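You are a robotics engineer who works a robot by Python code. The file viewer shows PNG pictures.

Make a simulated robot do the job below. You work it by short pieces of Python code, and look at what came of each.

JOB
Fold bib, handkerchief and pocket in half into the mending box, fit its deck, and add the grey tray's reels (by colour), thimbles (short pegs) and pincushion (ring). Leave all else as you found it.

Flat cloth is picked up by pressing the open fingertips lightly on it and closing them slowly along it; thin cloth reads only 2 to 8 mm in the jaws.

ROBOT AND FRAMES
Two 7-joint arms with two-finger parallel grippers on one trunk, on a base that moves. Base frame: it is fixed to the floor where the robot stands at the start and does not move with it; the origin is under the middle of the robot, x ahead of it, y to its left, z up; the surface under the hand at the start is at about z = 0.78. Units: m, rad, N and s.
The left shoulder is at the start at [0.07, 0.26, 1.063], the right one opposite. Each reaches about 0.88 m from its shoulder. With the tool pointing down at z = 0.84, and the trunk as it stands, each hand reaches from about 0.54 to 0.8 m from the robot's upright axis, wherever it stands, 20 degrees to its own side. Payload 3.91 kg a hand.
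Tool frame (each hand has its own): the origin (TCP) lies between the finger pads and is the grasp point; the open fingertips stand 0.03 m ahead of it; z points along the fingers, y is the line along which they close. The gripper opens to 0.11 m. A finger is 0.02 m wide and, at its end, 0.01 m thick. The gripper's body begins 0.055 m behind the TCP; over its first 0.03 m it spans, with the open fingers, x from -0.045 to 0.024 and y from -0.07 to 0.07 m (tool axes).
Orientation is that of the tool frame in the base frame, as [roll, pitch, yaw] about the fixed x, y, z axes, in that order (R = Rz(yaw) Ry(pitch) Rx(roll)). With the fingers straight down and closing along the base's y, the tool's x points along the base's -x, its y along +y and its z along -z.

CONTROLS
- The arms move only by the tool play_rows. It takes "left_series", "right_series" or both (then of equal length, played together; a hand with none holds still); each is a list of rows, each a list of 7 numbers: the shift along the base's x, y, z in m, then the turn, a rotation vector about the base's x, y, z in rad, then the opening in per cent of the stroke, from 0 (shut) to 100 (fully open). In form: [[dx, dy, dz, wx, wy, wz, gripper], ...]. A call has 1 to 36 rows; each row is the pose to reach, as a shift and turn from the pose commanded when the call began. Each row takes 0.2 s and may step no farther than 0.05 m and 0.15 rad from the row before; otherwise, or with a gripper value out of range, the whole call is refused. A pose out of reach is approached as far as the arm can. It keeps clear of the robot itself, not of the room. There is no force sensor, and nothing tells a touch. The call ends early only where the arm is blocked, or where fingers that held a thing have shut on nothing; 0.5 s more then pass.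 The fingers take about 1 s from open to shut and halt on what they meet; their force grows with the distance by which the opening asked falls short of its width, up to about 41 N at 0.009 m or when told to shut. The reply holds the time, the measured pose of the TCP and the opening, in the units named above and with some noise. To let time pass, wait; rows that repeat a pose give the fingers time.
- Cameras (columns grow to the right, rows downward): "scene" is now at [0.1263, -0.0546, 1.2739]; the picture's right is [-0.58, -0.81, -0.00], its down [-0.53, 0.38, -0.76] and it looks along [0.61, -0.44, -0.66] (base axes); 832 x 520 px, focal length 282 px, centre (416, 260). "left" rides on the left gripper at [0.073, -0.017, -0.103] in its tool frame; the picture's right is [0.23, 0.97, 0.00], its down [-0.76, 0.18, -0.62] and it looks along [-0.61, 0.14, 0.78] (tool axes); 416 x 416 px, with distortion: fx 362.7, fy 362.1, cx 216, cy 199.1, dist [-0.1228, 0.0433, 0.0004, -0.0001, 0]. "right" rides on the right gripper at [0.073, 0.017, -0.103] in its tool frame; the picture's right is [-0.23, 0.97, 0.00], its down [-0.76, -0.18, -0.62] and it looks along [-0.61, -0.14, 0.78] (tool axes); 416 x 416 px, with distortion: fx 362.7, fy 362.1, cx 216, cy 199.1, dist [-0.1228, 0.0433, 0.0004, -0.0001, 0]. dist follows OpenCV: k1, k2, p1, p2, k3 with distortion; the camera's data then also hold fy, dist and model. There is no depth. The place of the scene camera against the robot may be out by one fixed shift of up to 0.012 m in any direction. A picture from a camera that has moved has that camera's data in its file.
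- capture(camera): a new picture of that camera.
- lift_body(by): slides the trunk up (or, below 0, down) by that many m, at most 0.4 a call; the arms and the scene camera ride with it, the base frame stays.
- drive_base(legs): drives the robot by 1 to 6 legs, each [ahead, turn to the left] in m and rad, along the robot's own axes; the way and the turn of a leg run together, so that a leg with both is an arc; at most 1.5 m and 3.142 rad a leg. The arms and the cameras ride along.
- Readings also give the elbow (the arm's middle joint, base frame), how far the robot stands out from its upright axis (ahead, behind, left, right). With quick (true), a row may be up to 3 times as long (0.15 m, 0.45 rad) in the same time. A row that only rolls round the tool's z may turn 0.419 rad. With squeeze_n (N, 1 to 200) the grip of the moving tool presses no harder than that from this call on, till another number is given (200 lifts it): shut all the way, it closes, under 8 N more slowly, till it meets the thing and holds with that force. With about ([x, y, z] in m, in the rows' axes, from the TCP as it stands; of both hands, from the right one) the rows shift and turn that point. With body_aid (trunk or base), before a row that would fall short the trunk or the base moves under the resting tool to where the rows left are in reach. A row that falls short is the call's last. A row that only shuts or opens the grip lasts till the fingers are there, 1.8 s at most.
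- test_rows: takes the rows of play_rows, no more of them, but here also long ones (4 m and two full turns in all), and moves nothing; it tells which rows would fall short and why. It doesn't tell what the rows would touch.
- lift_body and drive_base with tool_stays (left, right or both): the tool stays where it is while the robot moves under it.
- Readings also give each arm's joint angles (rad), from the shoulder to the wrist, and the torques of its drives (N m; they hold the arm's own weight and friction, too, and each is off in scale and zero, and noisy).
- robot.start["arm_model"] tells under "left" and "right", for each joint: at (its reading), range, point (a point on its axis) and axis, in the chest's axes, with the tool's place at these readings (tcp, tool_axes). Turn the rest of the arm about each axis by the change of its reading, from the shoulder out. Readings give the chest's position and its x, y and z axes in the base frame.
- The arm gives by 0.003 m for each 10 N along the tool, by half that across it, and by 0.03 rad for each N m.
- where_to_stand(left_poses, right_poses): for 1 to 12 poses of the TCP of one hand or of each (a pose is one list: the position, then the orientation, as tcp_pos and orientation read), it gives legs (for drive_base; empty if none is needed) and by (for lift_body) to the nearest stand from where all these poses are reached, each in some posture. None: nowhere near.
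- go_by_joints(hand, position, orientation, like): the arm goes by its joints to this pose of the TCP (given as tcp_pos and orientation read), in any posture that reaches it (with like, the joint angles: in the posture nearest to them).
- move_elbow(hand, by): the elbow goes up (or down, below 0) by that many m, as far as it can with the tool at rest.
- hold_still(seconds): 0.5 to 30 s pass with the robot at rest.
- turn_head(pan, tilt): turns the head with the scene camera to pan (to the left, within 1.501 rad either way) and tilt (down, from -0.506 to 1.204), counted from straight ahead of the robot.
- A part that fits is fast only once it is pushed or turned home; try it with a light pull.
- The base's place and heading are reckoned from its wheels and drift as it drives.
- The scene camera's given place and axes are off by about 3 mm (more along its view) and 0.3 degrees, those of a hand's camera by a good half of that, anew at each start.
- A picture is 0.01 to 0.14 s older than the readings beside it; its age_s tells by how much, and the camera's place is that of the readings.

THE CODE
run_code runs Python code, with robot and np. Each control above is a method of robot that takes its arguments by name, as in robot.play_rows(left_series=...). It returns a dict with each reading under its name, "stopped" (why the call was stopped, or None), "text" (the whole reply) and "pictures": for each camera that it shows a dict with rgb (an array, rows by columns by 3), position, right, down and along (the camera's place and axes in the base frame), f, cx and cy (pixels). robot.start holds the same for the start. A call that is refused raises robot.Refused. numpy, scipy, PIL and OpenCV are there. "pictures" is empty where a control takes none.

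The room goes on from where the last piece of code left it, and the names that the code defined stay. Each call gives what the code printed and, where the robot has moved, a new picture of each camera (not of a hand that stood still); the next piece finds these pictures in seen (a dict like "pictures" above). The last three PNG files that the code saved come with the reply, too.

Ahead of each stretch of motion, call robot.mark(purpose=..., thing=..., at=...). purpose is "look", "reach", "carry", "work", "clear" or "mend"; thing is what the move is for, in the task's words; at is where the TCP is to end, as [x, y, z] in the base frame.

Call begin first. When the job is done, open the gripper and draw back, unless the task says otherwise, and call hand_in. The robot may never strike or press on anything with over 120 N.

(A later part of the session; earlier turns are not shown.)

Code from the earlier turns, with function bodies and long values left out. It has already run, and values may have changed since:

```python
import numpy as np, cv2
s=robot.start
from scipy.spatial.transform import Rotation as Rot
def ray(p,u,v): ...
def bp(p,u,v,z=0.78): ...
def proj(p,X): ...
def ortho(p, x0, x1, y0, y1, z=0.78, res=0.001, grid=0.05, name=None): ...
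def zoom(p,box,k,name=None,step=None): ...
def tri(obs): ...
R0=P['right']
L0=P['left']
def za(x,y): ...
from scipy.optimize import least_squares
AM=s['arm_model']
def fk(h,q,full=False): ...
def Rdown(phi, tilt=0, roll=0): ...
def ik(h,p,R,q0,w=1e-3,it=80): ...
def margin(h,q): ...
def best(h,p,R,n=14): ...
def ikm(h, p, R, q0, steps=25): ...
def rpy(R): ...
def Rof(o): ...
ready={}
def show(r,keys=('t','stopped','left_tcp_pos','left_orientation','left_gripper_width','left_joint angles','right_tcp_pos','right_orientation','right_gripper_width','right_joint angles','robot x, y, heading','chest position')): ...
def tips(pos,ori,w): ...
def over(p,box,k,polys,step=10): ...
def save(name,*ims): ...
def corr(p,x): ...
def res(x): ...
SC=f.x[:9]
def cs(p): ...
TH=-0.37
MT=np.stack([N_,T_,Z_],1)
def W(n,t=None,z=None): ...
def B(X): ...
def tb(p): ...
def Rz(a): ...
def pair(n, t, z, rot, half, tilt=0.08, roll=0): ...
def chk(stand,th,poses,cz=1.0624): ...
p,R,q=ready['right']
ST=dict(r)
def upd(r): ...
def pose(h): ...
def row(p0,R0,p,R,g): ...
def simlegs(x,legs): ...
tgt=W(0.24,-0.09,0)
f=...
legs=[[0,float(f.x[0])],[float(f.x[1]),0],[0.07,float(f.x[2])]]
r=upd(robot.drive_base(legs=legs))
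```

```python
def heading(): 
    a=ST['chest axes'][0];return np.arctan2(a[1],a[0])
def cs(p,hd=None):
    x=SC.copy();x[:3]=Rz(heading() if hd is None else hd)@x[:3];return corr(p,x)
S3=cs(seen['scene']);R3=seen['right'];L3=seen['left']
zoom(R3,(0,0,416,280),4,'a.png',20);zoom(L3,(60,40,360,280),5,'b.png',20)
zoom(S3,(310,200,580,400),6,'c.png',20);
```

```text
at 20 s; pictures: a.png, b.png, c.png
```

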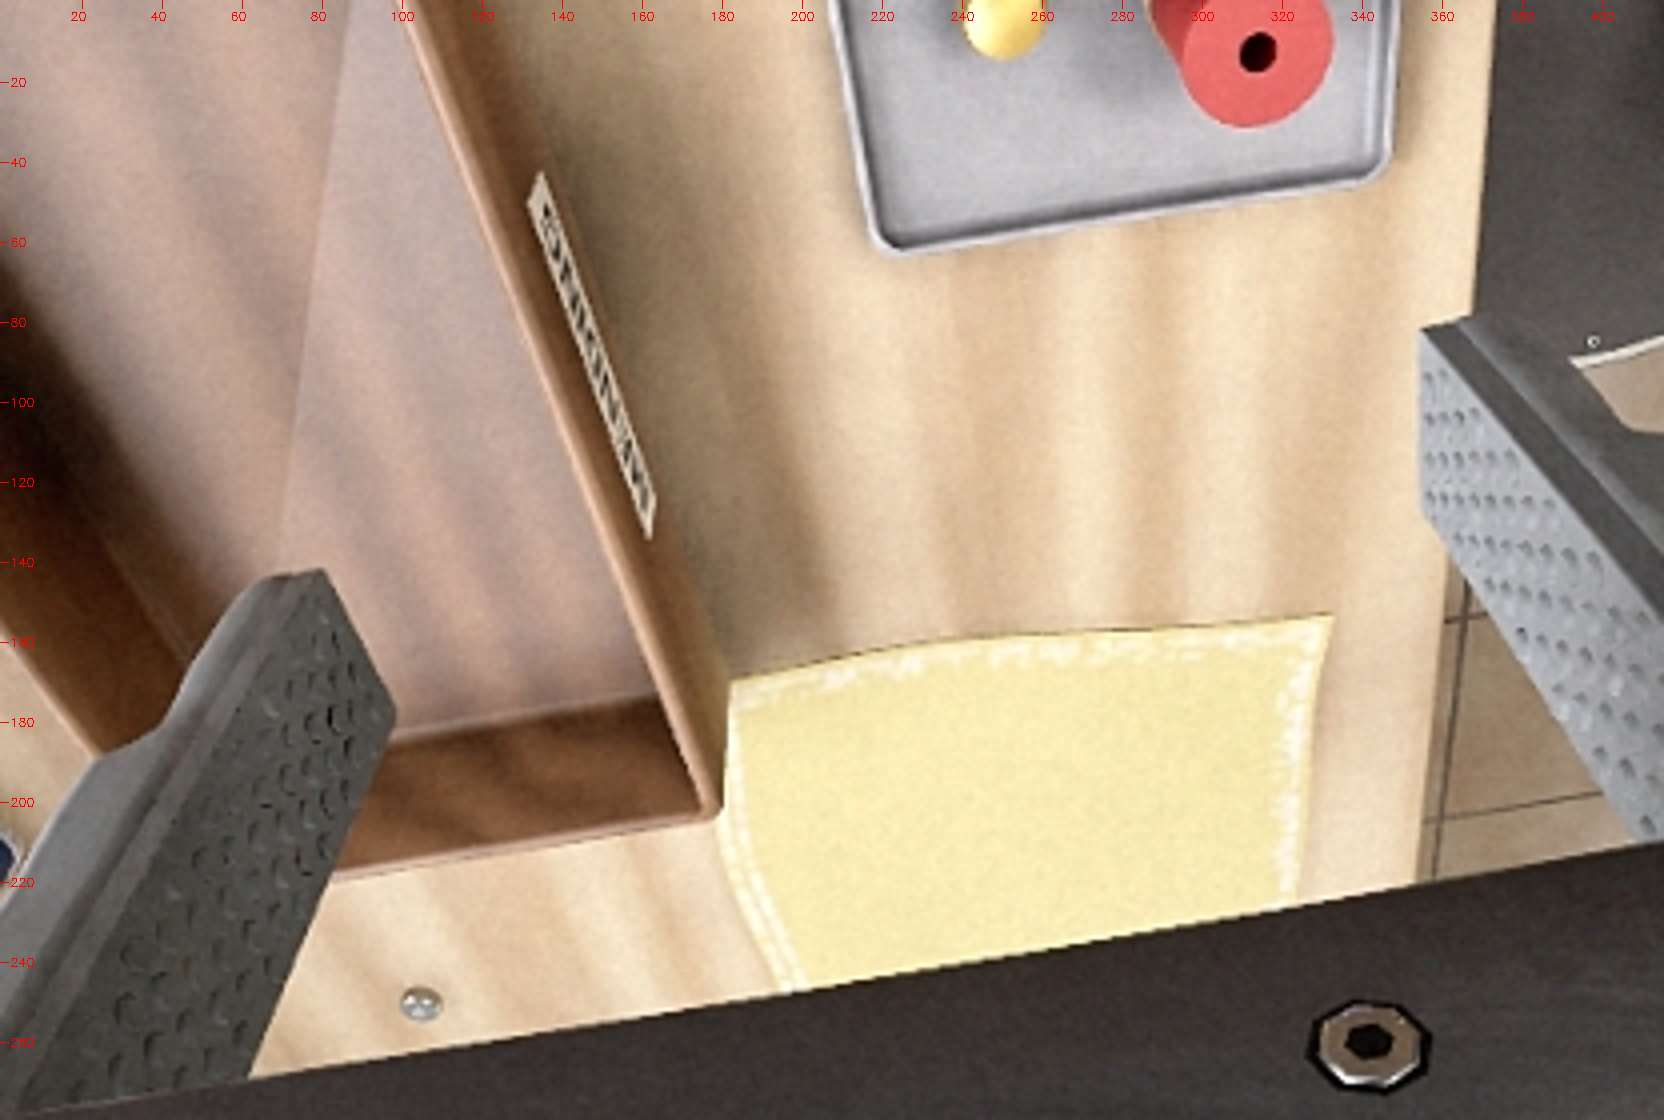

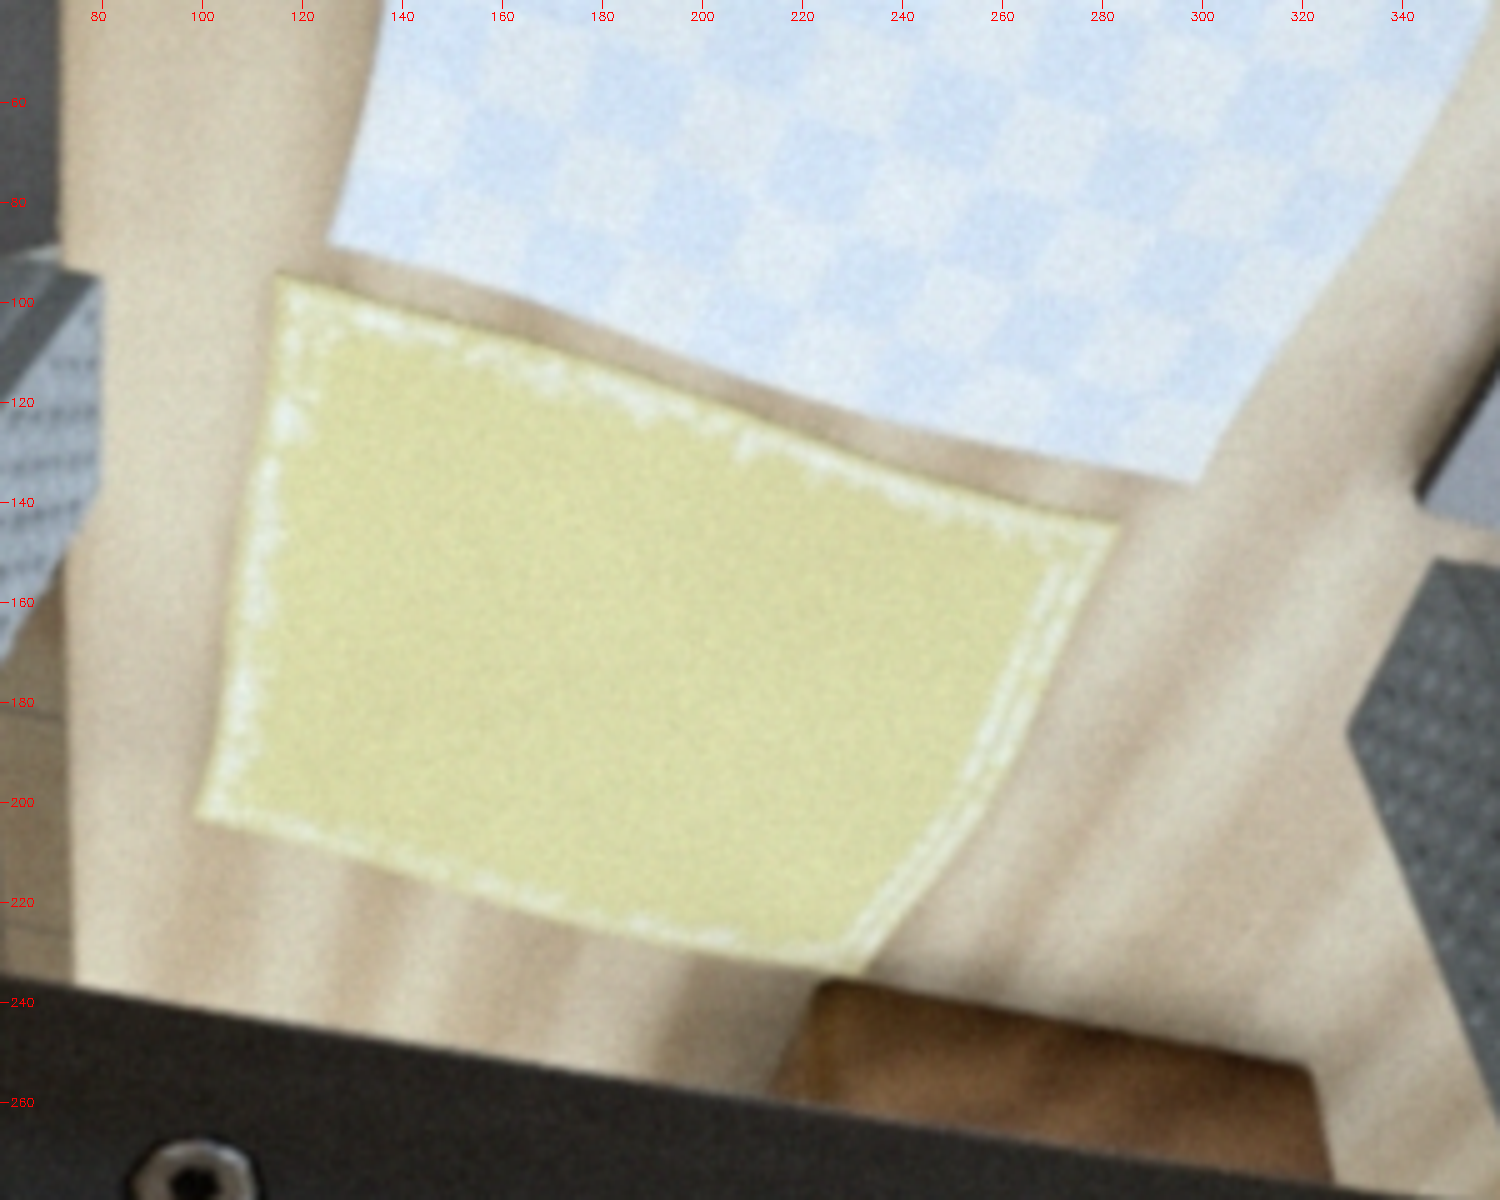

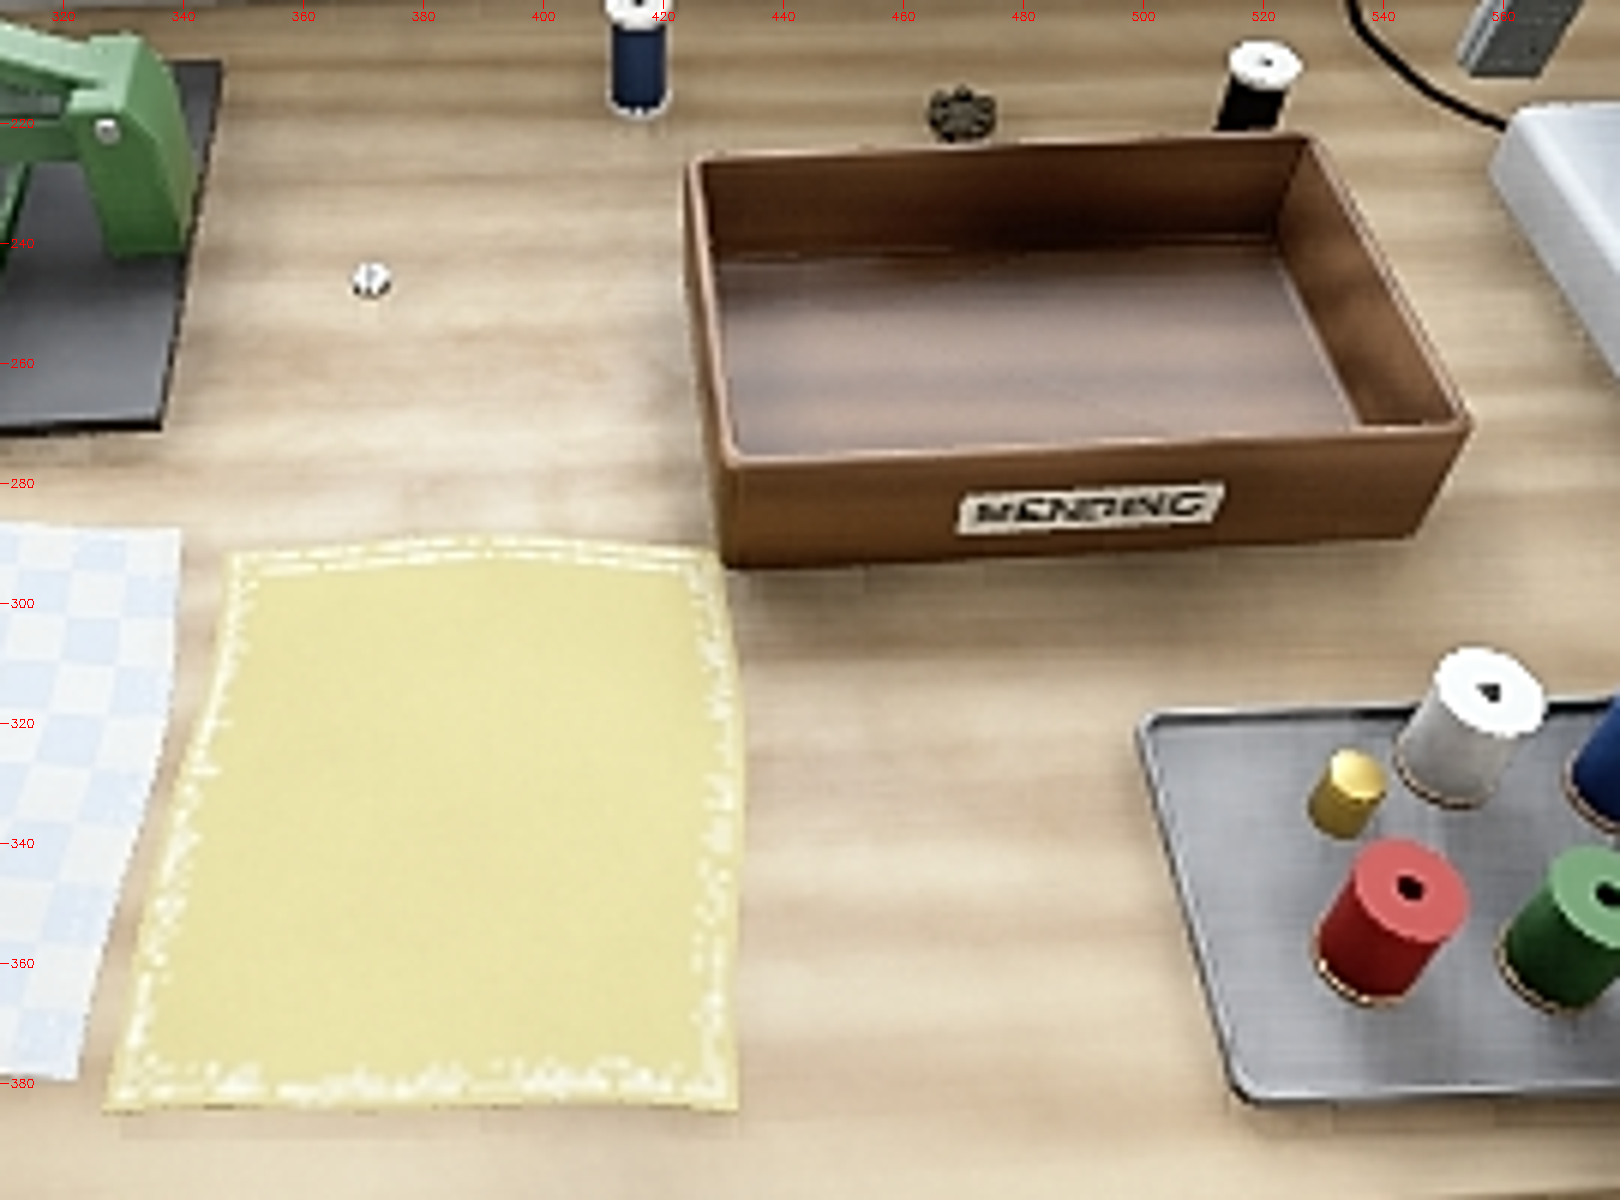

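```python
def zc(x,y): return (310+x/6-0.5,200+y/6-0.5)
def zr(x,y): return (x/4-0.5,y/4-0.5)
def zl(x,y): return (60+x/5-0.5,40+y/5-0.5)
def T(nm,*obs):
    X,e=tri(obs);print(nm,np.round(B(X),4),[list(map(float,a)) for a in e]);return X
T('bib NR hands',(R3,*zr(1334,613)),(L3,*zl(195,820)))
T('bib NR all',(R3,*zr(1334,613)),(L3,*zl(195,820)),(S3,*zc(738,1112)))
T('bib FR',(R3,*zr(728,682)),(L3,*zl(862,976)),(S3,*zc(722,549)))
T('bib NL',(L3,*zl(275,270)),(S3,*zc(104,1111)))
T('bib FL',(L3,*zl(1123,524)),(S3,*zc(224,549)))
T('hank NR',(L3,*zl(326,246)),(S3,*zc(77,1080)))
T('hank FR',(L3,*zl(1197,486)),(S3,*zc(180,529)))
T('box rim NL',(R3,*zr(712,812)),(S3,*zc(733,461)))
T('snap',(R3,*zr(421,1003)),(S3,*zc(370,279)))
T('red',(R3,*zr(1257,51)),(S3,*zc(1410,887)))
for z in(0.838,0.842):print(z,np.round(B(bp(S3,*zc(np.array([733,1466,1306,693]),np.array([461,425,135,161])),z)),4))
for z in(0.784,0.788):print('floor',z,np.round(B(bp(S3,*zc(np.array([712,1277]),np.array([264,235])),z)),4),np.round(B(bp(R3,*zr(np.array([400,655,100]),np.array([742,695,540])),z)),4))
print('bot',np.round(B(bp(S3,*zc(np.array([722,1413]),np.array([568,536])),0.78)),4),np.round(B(bp(L3,*zl(np.array([820,1310]),np.array([980,1065])),0.78)),4))
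```

```text
bib NR hands [ 0.5625 -0.1325  0.7807] [[-1.1, 0.0], [-0.9, -0.0]]
bib NR all [ 0.5636 -0.1307  0.7815] [[-1.9, 1.8], [-0.3, -0.3], [1.3, 1.3]]
bib FR [ 0.7563 -0.1441  0.7819] [[-5.9, 2.5], [-3.2, 0.2], [-0.4, 1.9]]
bib NL [0.5765 0.047  0.7832] [[1.4, 1.4], [-0.8, 1.1]]
bib FL [0.773  0.0326 0.7815] [[0.8, 0.9], [-0.2, 0.6]]
hank NR [0.5862 0.0556 0.7829] [[1.1, 1.1], [-0.6, 0.8]]
hank FR [0.7838 0.0488 0.7825] [[0.2, 0.3], [-0.1, 0.2]]
box rim NL [ 0.7513 -0.1466  0.8395] [[-0.8, 1.0], [0.3, 0.7]]
snap [ 0.9084 -0.0155  0.7843] [[-0.5, 0.6], [0.1, 0.5]]
red [ 0.5938 -0.3188  0.8265] [[-2.6, 2.7], [1.5, 1.2]]
0.838 [[ 0.7544 -0.1464  0.838 ]
 [ 0.7522 -0.3952  0.838 ]
 [ 0.9096 -0.3957  0.838 ]
 [ 0.9113 -0.1482  0.838 ]]
0.842 [[ 0.7509 -0.1459  0.842 ]
 [ 0.7488 -0.3923  0.842 ]
 [ 0.9047 -0.3928  0.842 ]
 [ 0.9064 -0.1476  0.842 ]]
floor 0.784 [[ 0.9093 -0.1572  0.784 ]
 [ 0.9098 -0.3988  0.784 ]] [[ 0.8569 -0.1473  0.784 ]
 [ 0.7711 -0.148   0.784 ]
 [ 0.9096 -0.2409  0.784 ]]
floor 0.788 [[ 0.905  -0.1566  0.788 ]
 [ 0.9055 -0.3962  0.788 ]] [[ 0.8546 -0.1506  0.788 ]
 [ 0.7697 -0.1512  0.788 ]
 [ 0.9066 -0.2431  0.788 ]]
bot [[ 0.7544 -0.1448  0.78  ]
 [ 0.7504 -0.3956  0.78  ]] [[ 0.7499 -0.1499  0.78  ]
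 [ 0.9106 -0.1471  0.78  ]]
at 20 s; pictures: none, as the robot has not moved
```

```python
from scipy.spatial.transform import Slerp
CMD={};GR={'left':100.,'right':100.}
def sync(hs=('left','right'),n=4):
    rs=[robot.capture(camera='left') for _ in range(n)]
    if 'left_tcp_pos' not in rs[0]: rs=[ST]
    for h in hs:
        CMD[h]=(np.mean([x[h+'_tcp_pos'] for x in rs],0),Rot.from_euler('xyz',[x[h+'_orientation'] for x in rs]).mean().as_matrix())
    return len(rs)
def plan(wps,v=0.035,w=0.11,blend=0.03,amax=0.015,nmin=2):
    # wps: {hand:[(p,R,g),...]} same count per hand; returns sampled poses, corners rounded, eased at both ends
    hs=list(wps);K=len(wps[hs[0]])
    full={h:[(CMD[h][0],CMD[h][1],GR[h])]+list(wps[h]) for h in hs}
    seg=[]
    for k in range(K):
        d=max(max(np.linalg.norm(full[h][k+1][0]-full[h][k][0]),Rot.from_matrix(full[h][k+1][1]@full[h][k][1].T).magnitude()*v/w) for h in hs)
        seg.append(max(d,1e-4))
    S=np.r_[0,np.cumsum(seg)];Ltot=S[-1]
    def at(h,s_):
        s_=min(max(s_,0),Ltot);k=min(np.searchsorted(S,s_,'right')-1,K-1);a=(s_-S[k])/seg[k]
        A,Bq=full[h][k],full[h][k+1]
        return A[0]+a*(Bq[0]-A[0]),Rot.from_rotvec(a*Rot.from_matrix(Bq[1]@A[1].T).as_rotvec()).as_matrix()@A[1],A[2]+a*(Bq[2]-A[2])
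    n=nmin
    while True:
        st=np.array([min(v,amax*(i+0.7),amax*(n-i-0.4)) for i in range(n)])
        if st.sum()>=Ltot:break
        n+=1
    ss=np.cumsum(st)*Ltot/st.sum();out={h:[] for h in hs}
    for s_ in ss:
        b=min(blend,s_,Ltot-s_)
        for h in hs:
            q=[at(h,s_+b*u) for u in np.linspace(-1,1,7)]
            out[h].append((np.mean([a[0] for a in q],0),Rot.from_matrix([a[1] for a in q]).mean().as_matrix(),at(h,s_)[2]))
    return out
def rows_of(seq): return {h+'_series':[row(*CMD[h],p,R,min(100,max(0,g))) for p,R,g in seq[h]] for h in seq}
def play(seq,test=True,**kw):
    n=len(next(iter(seq.values())))
    for i in range(0,n,36):
        part={h:seq[h][i:i+36] for h in seq};rw=rows_of(part)
        if test:
            t=robot.test_rows(**rw)['text']
            if 'every row is in reach' not in t: raise RuntimeError(t)
        r=upd(robot.play_rows(**rw,**kw))
        for h in part: CMD[h]=part[h][-1][:2];GR[h]=part[h][-1][2]
        if r['stopped']:
            print('STOPPED',r['stopped']);print(r['text']);raise RuntimeError('stopped')
    return r
def rep(hs=('left','right')):
    for h in hs:
        p,R=pose(h);print(h,'B',np.round(B(p),4),'err',np.round(B(p-CMD[h][0])*1000,1),'rot',np.round(Rot.from_matrix(R@CMD[h][1].T).as_rotvec(),3),'w',ST[h+'_gripper_width'],'q',ST[h+'_joint angles'],'tq',ST[h+'_joint torques'])
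def wpair(*pts):
    o={'left':[],'right':[]}
    for a in pts:
        n,t,z,rot,half,g=a[:6];ps=pair(n,t,z,rot,half,0.0,a[6] if len(a)>6 else 0)
        for h in o:o[h].append((MT@ps[h][0],MT@ps[h][1],g))
    return o
def mk(purpose,thing,p): robot.mark(purpose=purpose,thing=thing,at=[round(float(v),4) for v in p])
print(sync(),CMD)
cn,ct,rot,half=0.6665,-0.0495,-0.072,0.062
mk('reach','bib',W(cn,ct,0.81))
seq=plan(wpair((cn,ct,0.88,rot,half,45),(cn,ct,0.818,rot,half,45)))
r=play(seq);rep()
```

```text
1 {'left': (array([ 0.6772, -0.0733,  1.0299]), array([[ 0.33191346,  0.94255028, -0.03784748],
       [ 0.93593481, -0.33406059, -0.11148795],
       [-0.11772635,  0.00158158, -0.99304482]])), 'right': (array([ 0.5032, -0.5631,  1.0301]), array([[-0.33131927, -0.94274862,  0.03811274],
       [-0.9360199 ,  0.33350043,  0.11244644],
       [-0.11871934,  0.00158139, -0.99292659]]))}
left B [0.671  0.0131 0.8181] err [0.  0.8 0.1] rot [-0.004  0.003  0.002] w 0.0502 q [1.99, 0.182, -2.084, 2.087, -0.998, 0.157, 1.747] tq [17.92, 1.37, 6.26, -1.33, -0.01, -0.23, -0.1]
right B [ 0.6619 -0.1111  0.8177] err [-0.2  0.3 -0.3] rot [-0.002 -0.005  0.002] w 0.0502 q [1.984, 0.005, -2.037, 2.0, -0.99, 0.192, 2.053] tq [21.38, 2.46, 7.19, -1.55, -0.08, -0.09, -0.07]
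at 23 s; pictures: scene, right, left
```

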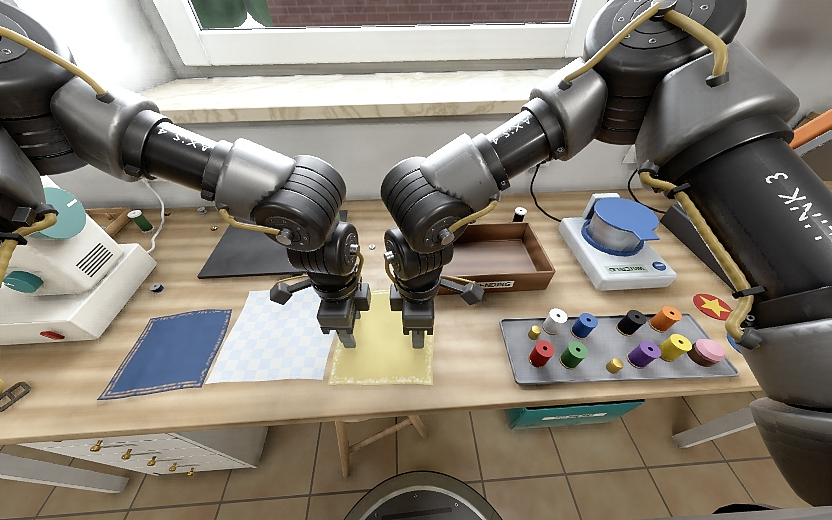

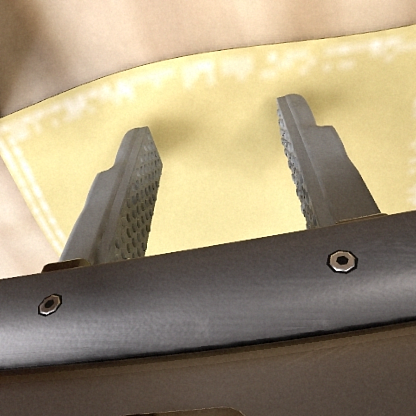

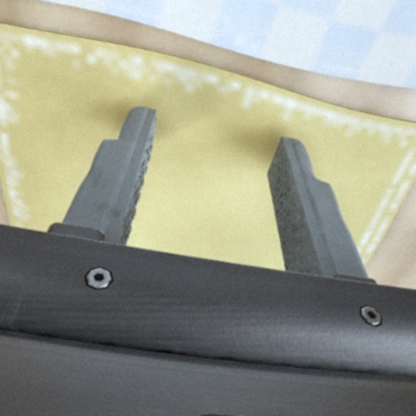

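```python
mk('work','bib',W(cn,ct,0.809))
r=play(plan(wpair((cn,ct,0.809,rot,half,45)),v=0.004,amax=0.004));rep()
```

```text
left B [0.6706 0.0128 0.8116] err [-0.4  0.4  2.6] rot [-0.002 -0.001  0.004] w 0.05 q [1.974, 0.176, -2.089, 2.082, -1.0, 0.143, 1.745] tq [15.39, 0.07, 4.66, -0.97, 0.13, -0.06, -0.16]
right B [ 0.6621 -0.1108  0.8116] err [0.  0.6 2.6] rot [-0.002 -0.003  0.001] w 0.0488 q [1.97, 0.002, -2.044, 1.991, -0.988, 0.182, 2.047] tq [18.34, 1.42, 5.96, -1.55, 0.18, -0.1, -0.03]
at 24 s; pictures: scene, right, left
```

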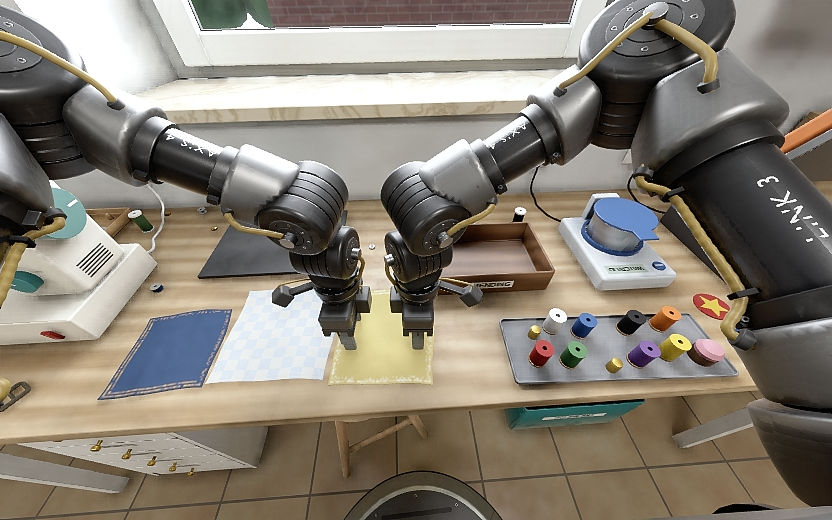

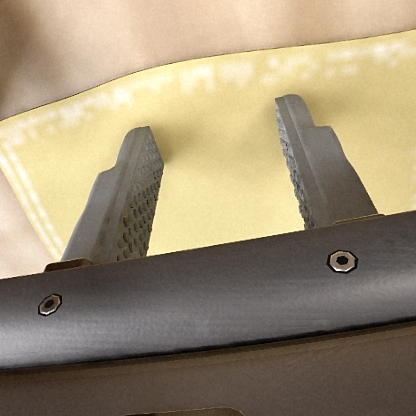

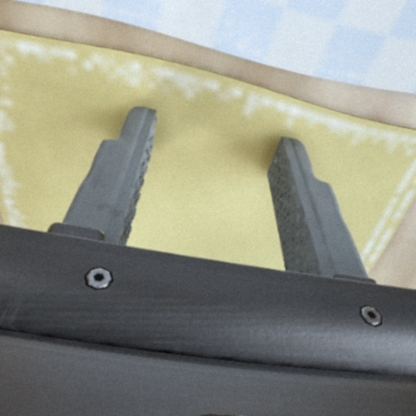

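```python
def grip(gs,hs=('left','right'),**kw):
    return play({h:[(CMD[h][0],CMD[h][1],g) for g in gs] for h in hs},test=False,**kw)
r=grip([40,35,30,25,20,15,0]);rep()
```

```text
left B [0.6696 0.0117 0.8116] err [-1.4 -0.6  2.6] rot [-0.003 -0.     0.002] w 0.0 q [1.972, 0.176, -2.086, 2.082, -1.0, 0.143, 1.745] tq [16.28, 1.38, 4.17, -1.59, -0.49, -0.61, -0.15]
right B [ 0.6617 -0.1109  0.8117] err [-0.3  0.4  2.7] rot [ 0.001 -0.002 -0.001] w 0.0 q [1.977, -0.002, -2.056, 1.993, -0.972, 0.185, 2.051] tq [18.96, 2.21, 5.33, -1.56, -0.17, -0.06, -0.12]
at 32 s; pictures: scene, right, left
```

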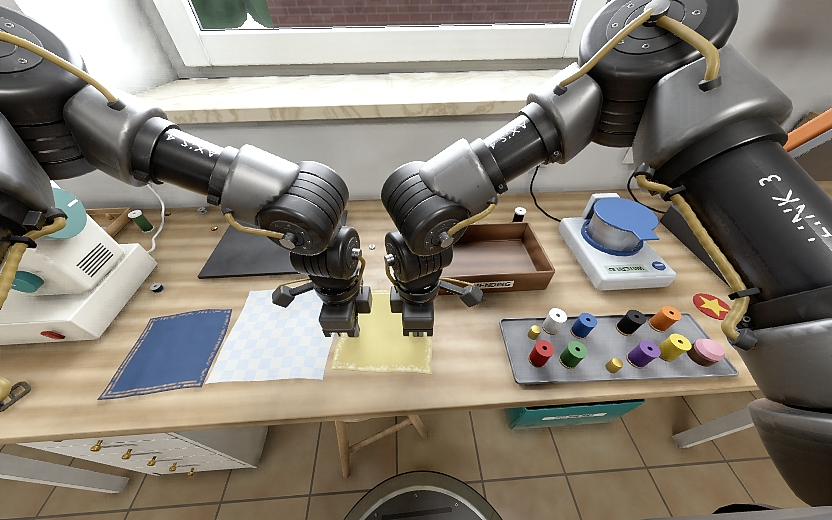

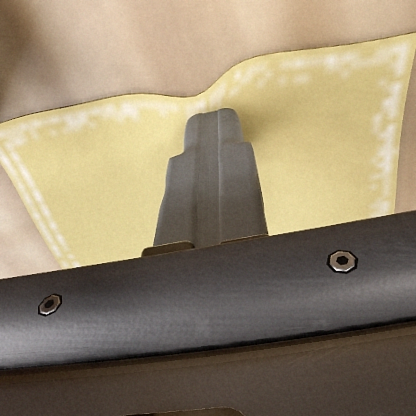

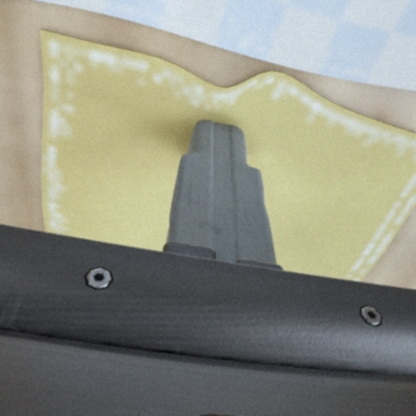

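```python
S4=cs(seen['scene']);R4=seen['right'];L4=seen['left']
save('a.png',zoom(R4,(120,20,320,220),4),zoom(L4,(120,20,320,220),4))
save('b.png',ortho(tb(S4),0.53,0.8,-0.18,0.08,z=0.782,res=0.0005),ortho(tb(R4),0.53,0.8,-0.18,0.08,z=0.782,res=0.0005),ortho(tb(L4),0.53,0.8,-0.18,0.08,z=0.782,res=0.0005))
```

```text
at 32 s; pictures: a.png, b.png
```

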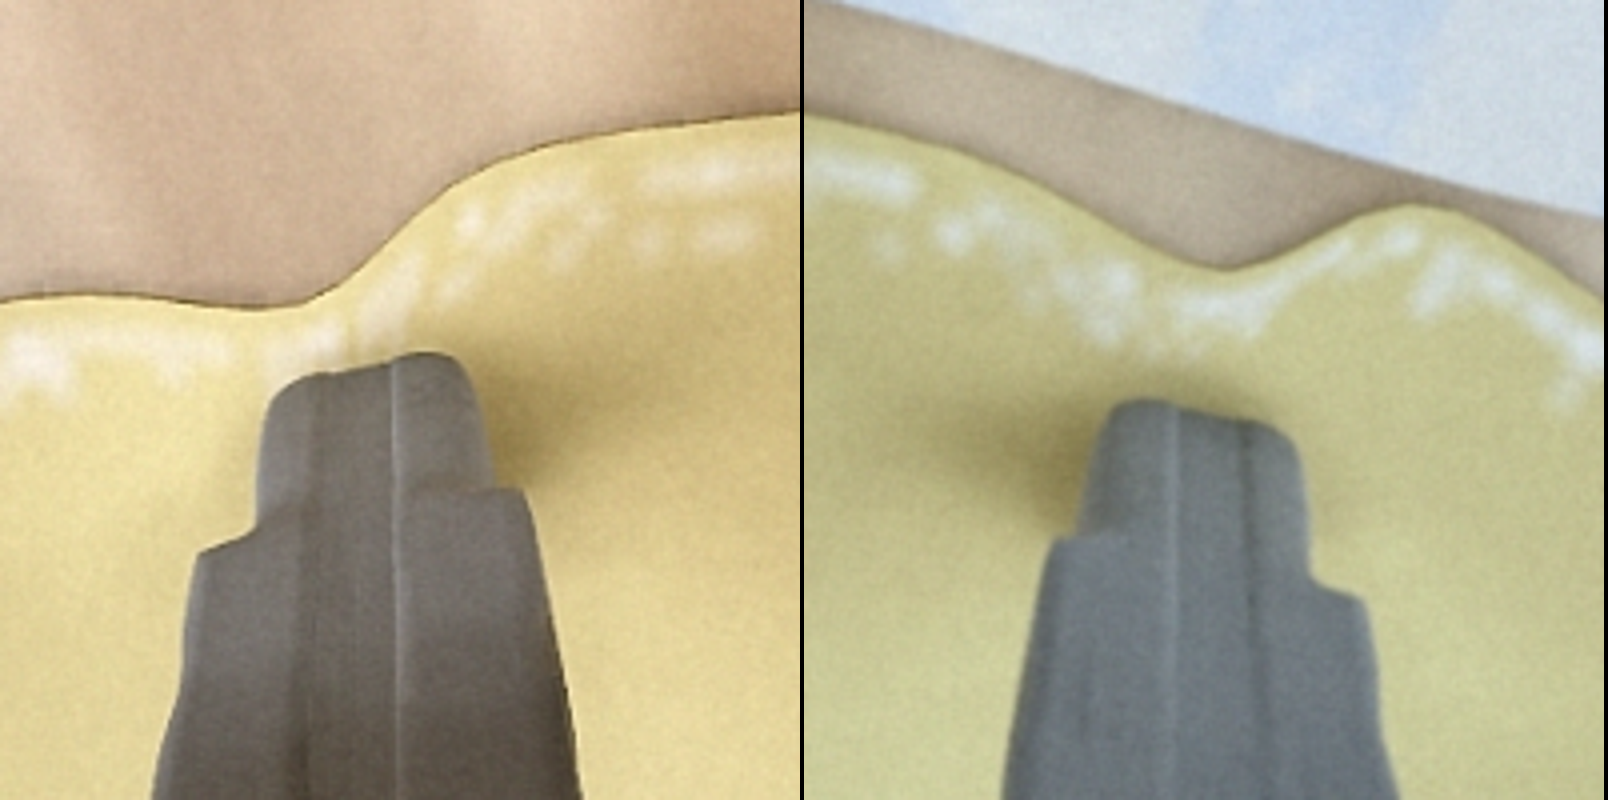

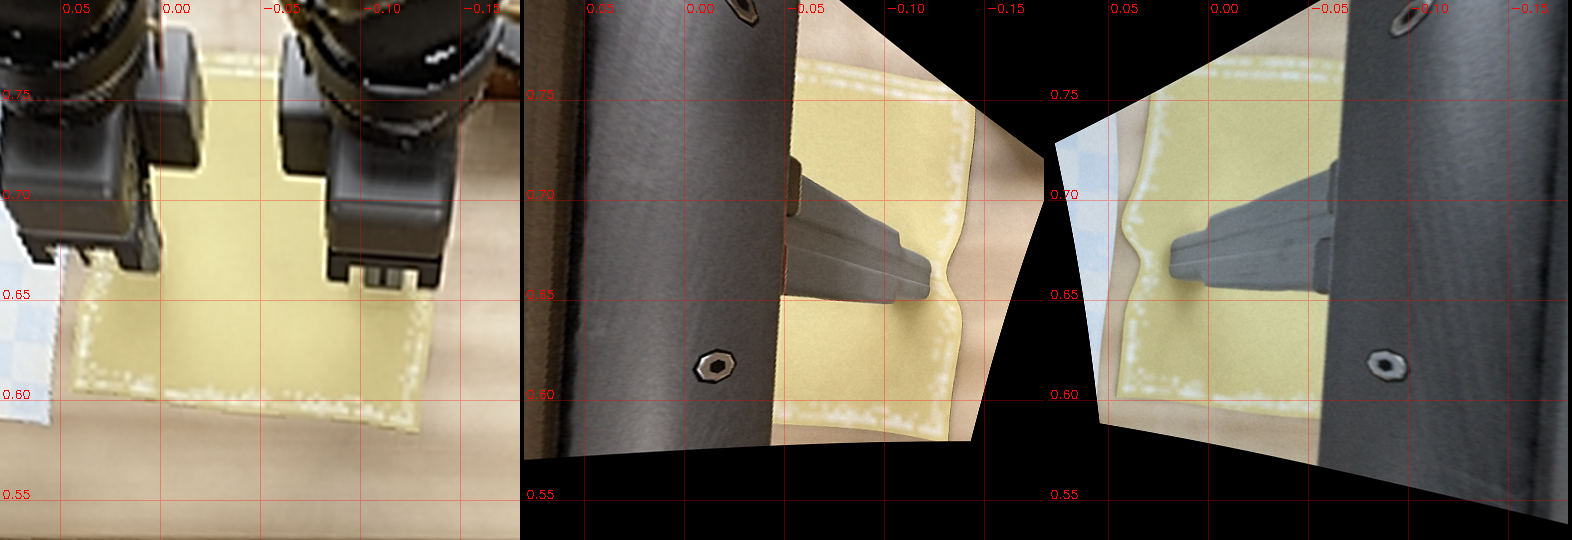

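```python
mk('carry','bib',W(cn,ct,0.84))
r=play(plan(wpair((cn,ct,0.84,rot,half,0)),v=0.012,amax=0.006));rep()
```

```text
left B [0.6705 0.0128 0.8397] err [-0.4  0.5 -0.3] rot [-0.003 -0.     0.002] w 0.0 q [2.03, 0.195, -2.049, 2.098, -1.021, 0.204, 1.754] tq [18.27, 1.4, 6.33, -2.02, -0.11, -0.16, -0.18]
right B [ 0.6621 -0.1115  0.8402] err [ 0.1 -0.2  0.2] rot [0.002 0.001 0.001] w 0.0 q [2.033, 0.019, -2.012, 2.007, -0.993, 0.248, 2.056] tq [20.45, 2.68, 7.04, -2.08, -0.14, -0.03, -0.11]
at 33 s; pictures: scene, right, left
```

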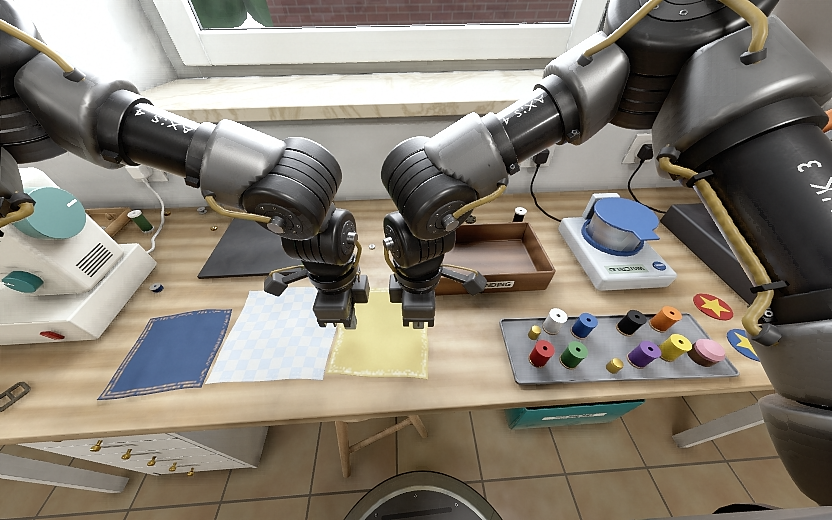

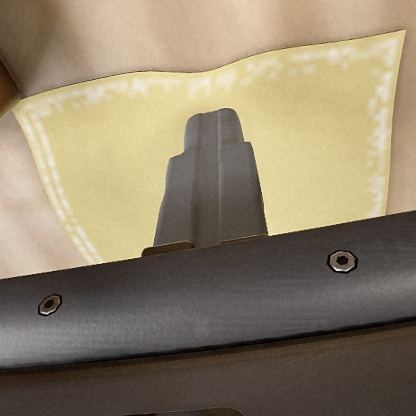

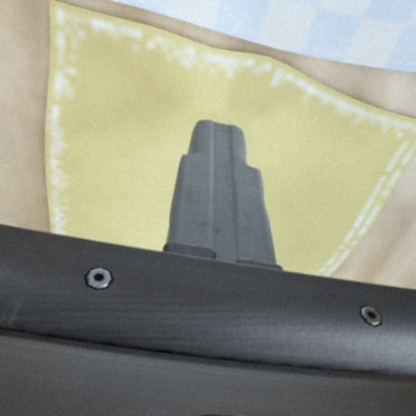

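```python
S5=cs(seen['scene']);R5=seen['right'];L5=seen['left']
def enh(im,s=25,g=4):
    f=im.astype(np.float32);b=cv2.GaussianBlur(f,(0,0),s);f2=cv2.GaussianBlur(f,(0,0),1.5)
    return np.clip(128+(f2-b)*g,0,255).astype(np.uint8)
save('b.png',*[ortho(tb(c),0.53,0.8,-0.18,0.08,z=0.782,res=0.0005) for c in(S5,R5,L5)])
def stretch(im,lo,hi): return np.clip((cv2.GaussianBlur(im.astype(np.float32),(0,0),2).mean(2)-lo)*255/(hi-lo),0,255).astype(np.uint8)[...,None].repeat(3,2)
save('a.png',stretch(zoom(R5,(0,0,416,280),2),150,225),stretch(zoom(L5,(0,0,416,280),2),130,200))
save('c.png',stretch(zoom(R4,(0,0,416,280),2),150,225),stretch(zoom(L4,(0,0,416,280),2),130,200))
```

```text
at 33 s; pictures: b.png, a.png, c.png
```

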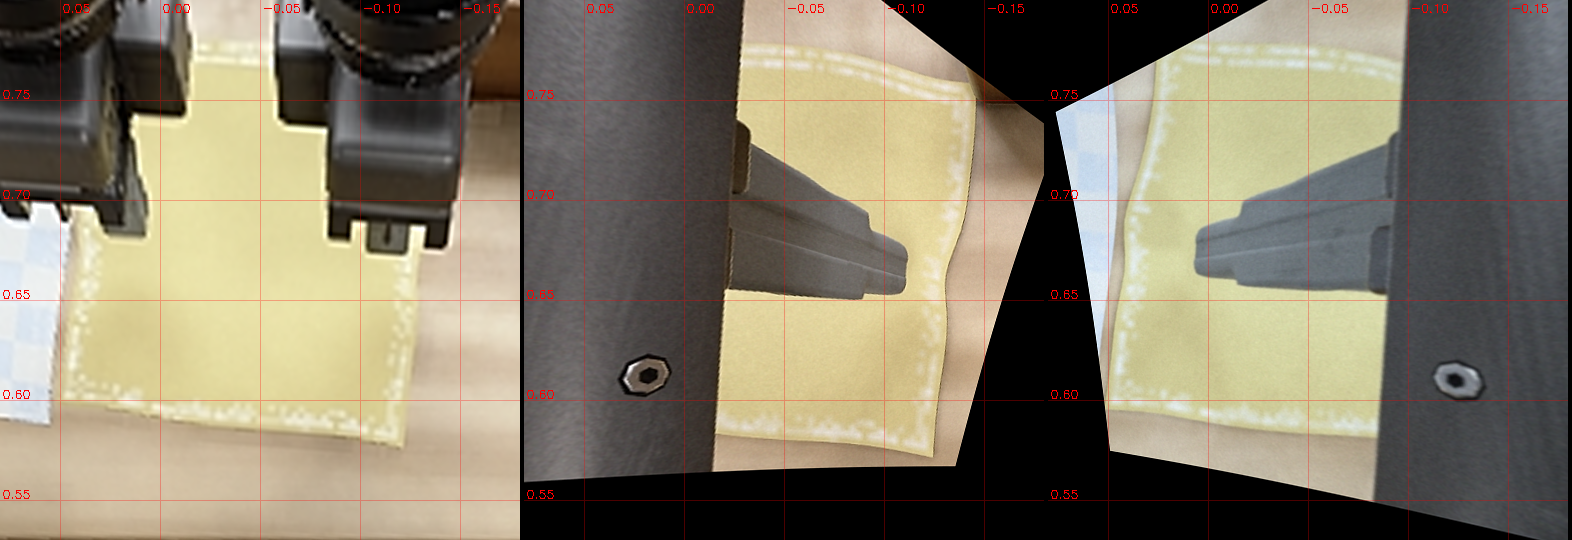

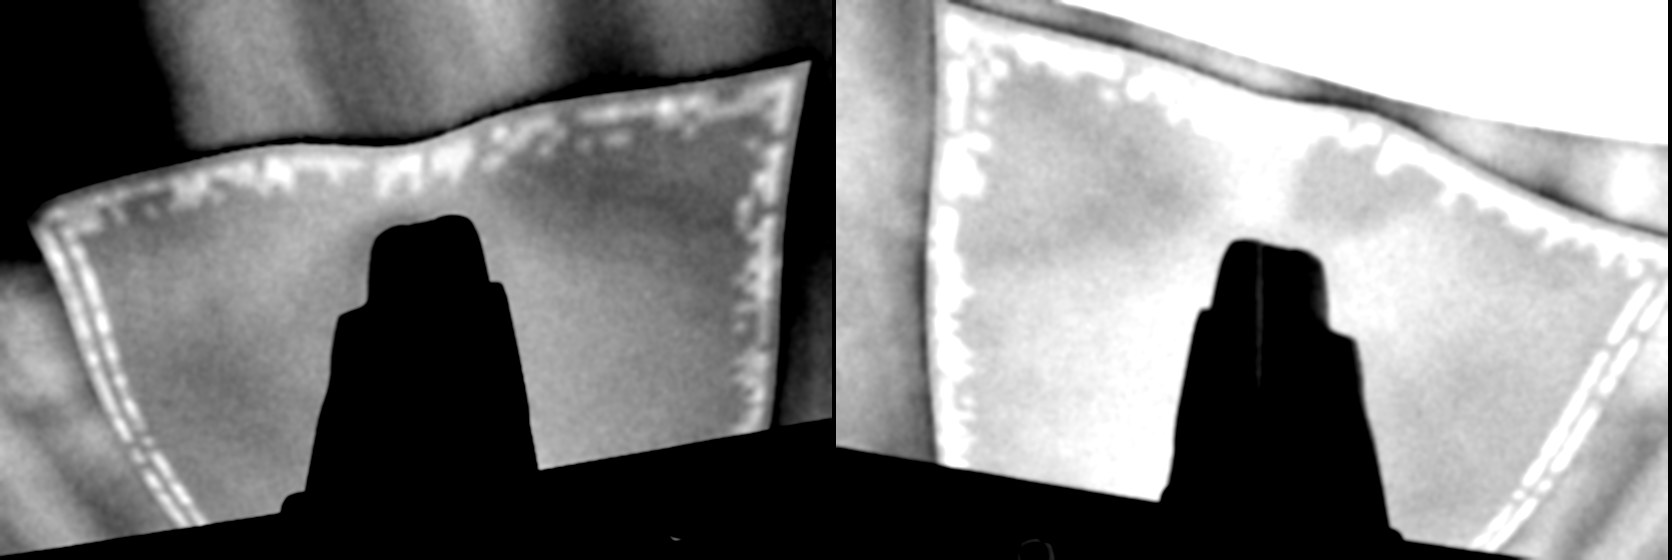

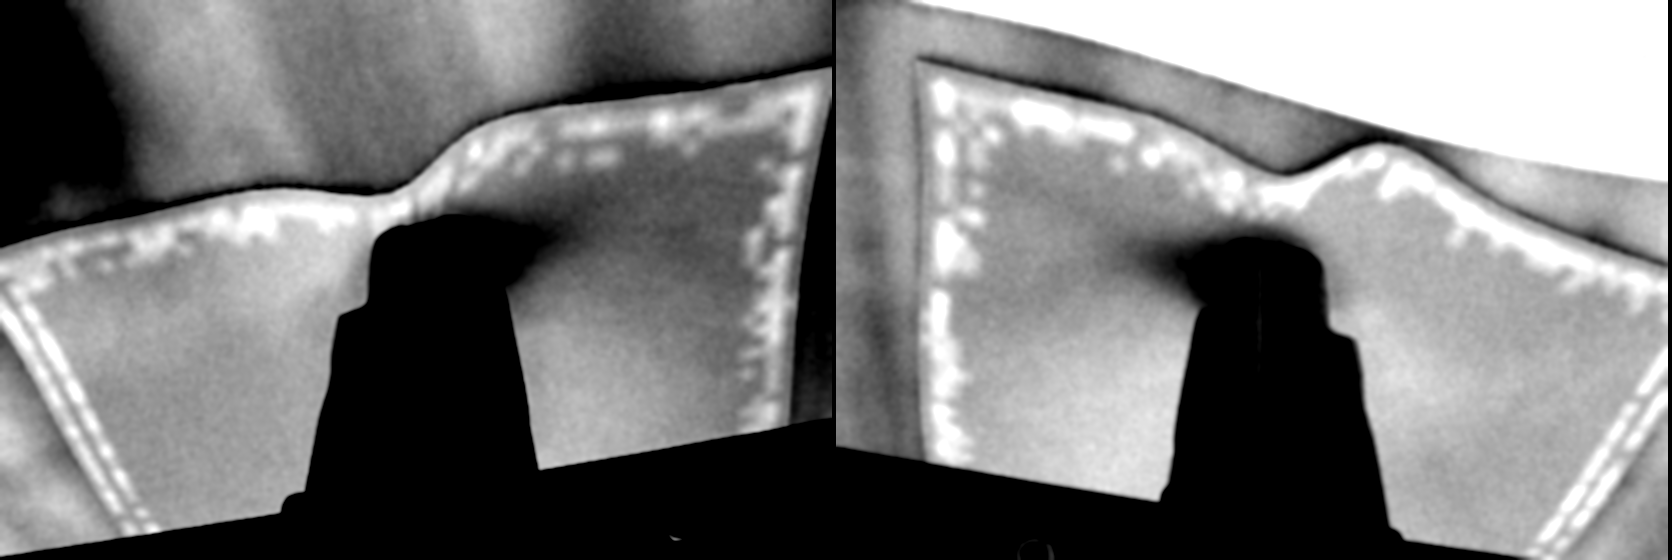

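```python
def camR(p): return np.stack([p['right'],p['down'],p['along']],1)
for i in range(3):
    c=robot.capture(camera='left');p=c['pictures']['left'];print(p['position'],p['right'],p['along'])
print(c.keys(),c['text'])
chR=np.array(s['chest axes']).T;chP=np.array(s['chest position'])
MOUNT={}
for h,p in(('left',L0),('right',R0)):
    Rt=chR@np.array(AM[h]['tool_axes']).T;pt=chP+chR@np.array(AM[h]['tcp'])
    MOUNT[h]=(Rt.T@(p['position']-pt),Rt.T@camR(p));print(h,np.round(MOUNT[h][0],4),np.round(MOUNT[h][1].T,4))
def toolfrom(h,p):
    R=camR(p)@MOUNT[h][1].T;R=Rot.from_matrix(R).as_matrix();return np.array(p['position'])-R@MOUNT[h][0],R
for nm,a,b in(('closed',L4,R4),('lifted',L5,R5)):
    for h,p in(('left',a),('right',b)):
        t,R=toolfrom(h,p);print(nm,h,np.round(B(t),4),'z axis',np.round(B(R[:,2]),4))
```

```text
[ 0.6459 -0.158   0.9425] [ 9.783e-01 -2.073e-01  4.000e-04] [-0.1296 -0.613  -0.7794]
[ 0.6459 -0.158   0.9425] [ 9.783e-01 -2.073e-01  4.000e-04] [-0.1296 -0.613  -0.7794]
[ 0.6459 -0.158   0.9425] [ 9.783e-01 -2.073e-01  4.000e-04] [-0.1296 -0.613  -0.7794]
dict_keys(['stopped', 'text', 'taken', 'pictures']) taken
left [ 0.0716 -0.0179 -0.1031] [[ 2.294e-01  9.733e-01  1.000e-04]
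 [-7.621e-01  1.795e-01 -6.221e-01]
 [-6.055e-01  1.427e-01  7.829e-01]]
right [ 0.0719  0.0174 -0.1044] [[-2.252e-01  9.744e-01  4.000e-04]
 [-7.628e-01 -1.760e-01 -6.223e-01]
 [-6.063e-01 -1.405e-01  7.827e-01]]
closed left [0.6714 0.0117 0.8119] z axis [ 2.0e-04 -5.8e-03 -1.0e+00]
closed right [ 0.6622 -0.1109  0.812 ] z axis [ 5.0e-04  2.8e-03 -1.0e+00]
lifted left [0.6723 0.013  0.8398] z axis [ 0.0012 -0.0055 -1.    ]
lifted right [ 0.6626 -0.1115  0.8405] z axis [-0.0018  0.0025 -1.    ]
at 33 s; pictures: none, as the robot has not moved
```

```python
cn,ct,rot,half=0.6755,-0.049,-0.095,0.062
mk('mend','bib',W(cn,ct,0.8095))
seq=plan(wpair((cn,ct,0.826,rot,half,73),(cn,ct,0.8095,rot,half,73)),v=0.005,amax=0.004,blend=0.003)
r=play(seq);rep()
def snap():
    return cs(robot.capture(camera='scene')['pictures']['scene']),robot.capture(camera='right')['pictures']['right'],robot.capture(camera='left')['pictures']['left']
A0=snap()
def creep(g0,g1,step=3.0,hs=('left','right'),dz=0.0):
    # slow steady closing: a hair of travel per row keeps the rows at 0.2 s
    gs=np.linspace(g0,g1,int(round(abs(g0-g1)/step))+1)[1:]
    return play({h:[(CMD[h][0]+np.array([0,0,dz*(i+1)/len(gs)]),CMD[h][1],g) for i,g in enumerate(gs)] for h in hs},test=False)
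r=creep(73,43,dz=-0.0003);rep();print(r['t'])
A1=snap()
save('a.png',*[ortho(tb(c),0.53,0.8,-0.18,0.08,z=0.782,res=0.0005) for c in A0])
save('b.png',*[ortho(tb(c),0.53,0.8,-0.18,0.08,z=0.782,res=0.0005) for c in A1])
```

```text
left B [0.6816 0.0132 0.8117] err [0.2 0.4 2.2] rot [-0.003 -0.001 -0.001] w 0.0806 q [1.976, 0.176, -2.1, 2.042, -0.995, 0.161, 1.681] tq [15.9, 0.01, 5.29, -1.23, 0.17, -0.09, -0.16]
right B [ 0.6698 -0.1108  0.8116] err [ 0.2 -0.1  2.1] rot [ 0.003  0.001 -0.003] w 0.0806 q [1.967, 0.005, -2.049, 1.963, -0.988, 0.197, 2.046] tq [18.76, 1.31, 6.19, -1.5, 0.18, -0.01, -0.07]
left B [0.6807 0.0126 0.8117] err [-0.7 -0.1  2.5] rot [ 0.001 -0.002 -0.003] w 0.0471 q [1.976, 0.173, -2.098, 2.042, -0.998, 0.162, 1.684] tq [16.67, 0.53, 5.44, -1.86, -0.05, -0.46, -0.18]
right B [ 0.6693 -0.1101  0.8117] err [-0.3  0.6  2.5] rot [ 0.002 -0.001 -0.004] w 0.0475 q [1.967, 0.005, -2.047, 1.965, -0.988, 0.195, 2.047] tq [18.7, 1.72, 5.82, -1.84, 0.01, -0.18, -0.04]
48.4
at 48 s; pictures: scene, right, left, a.png, b.png
```

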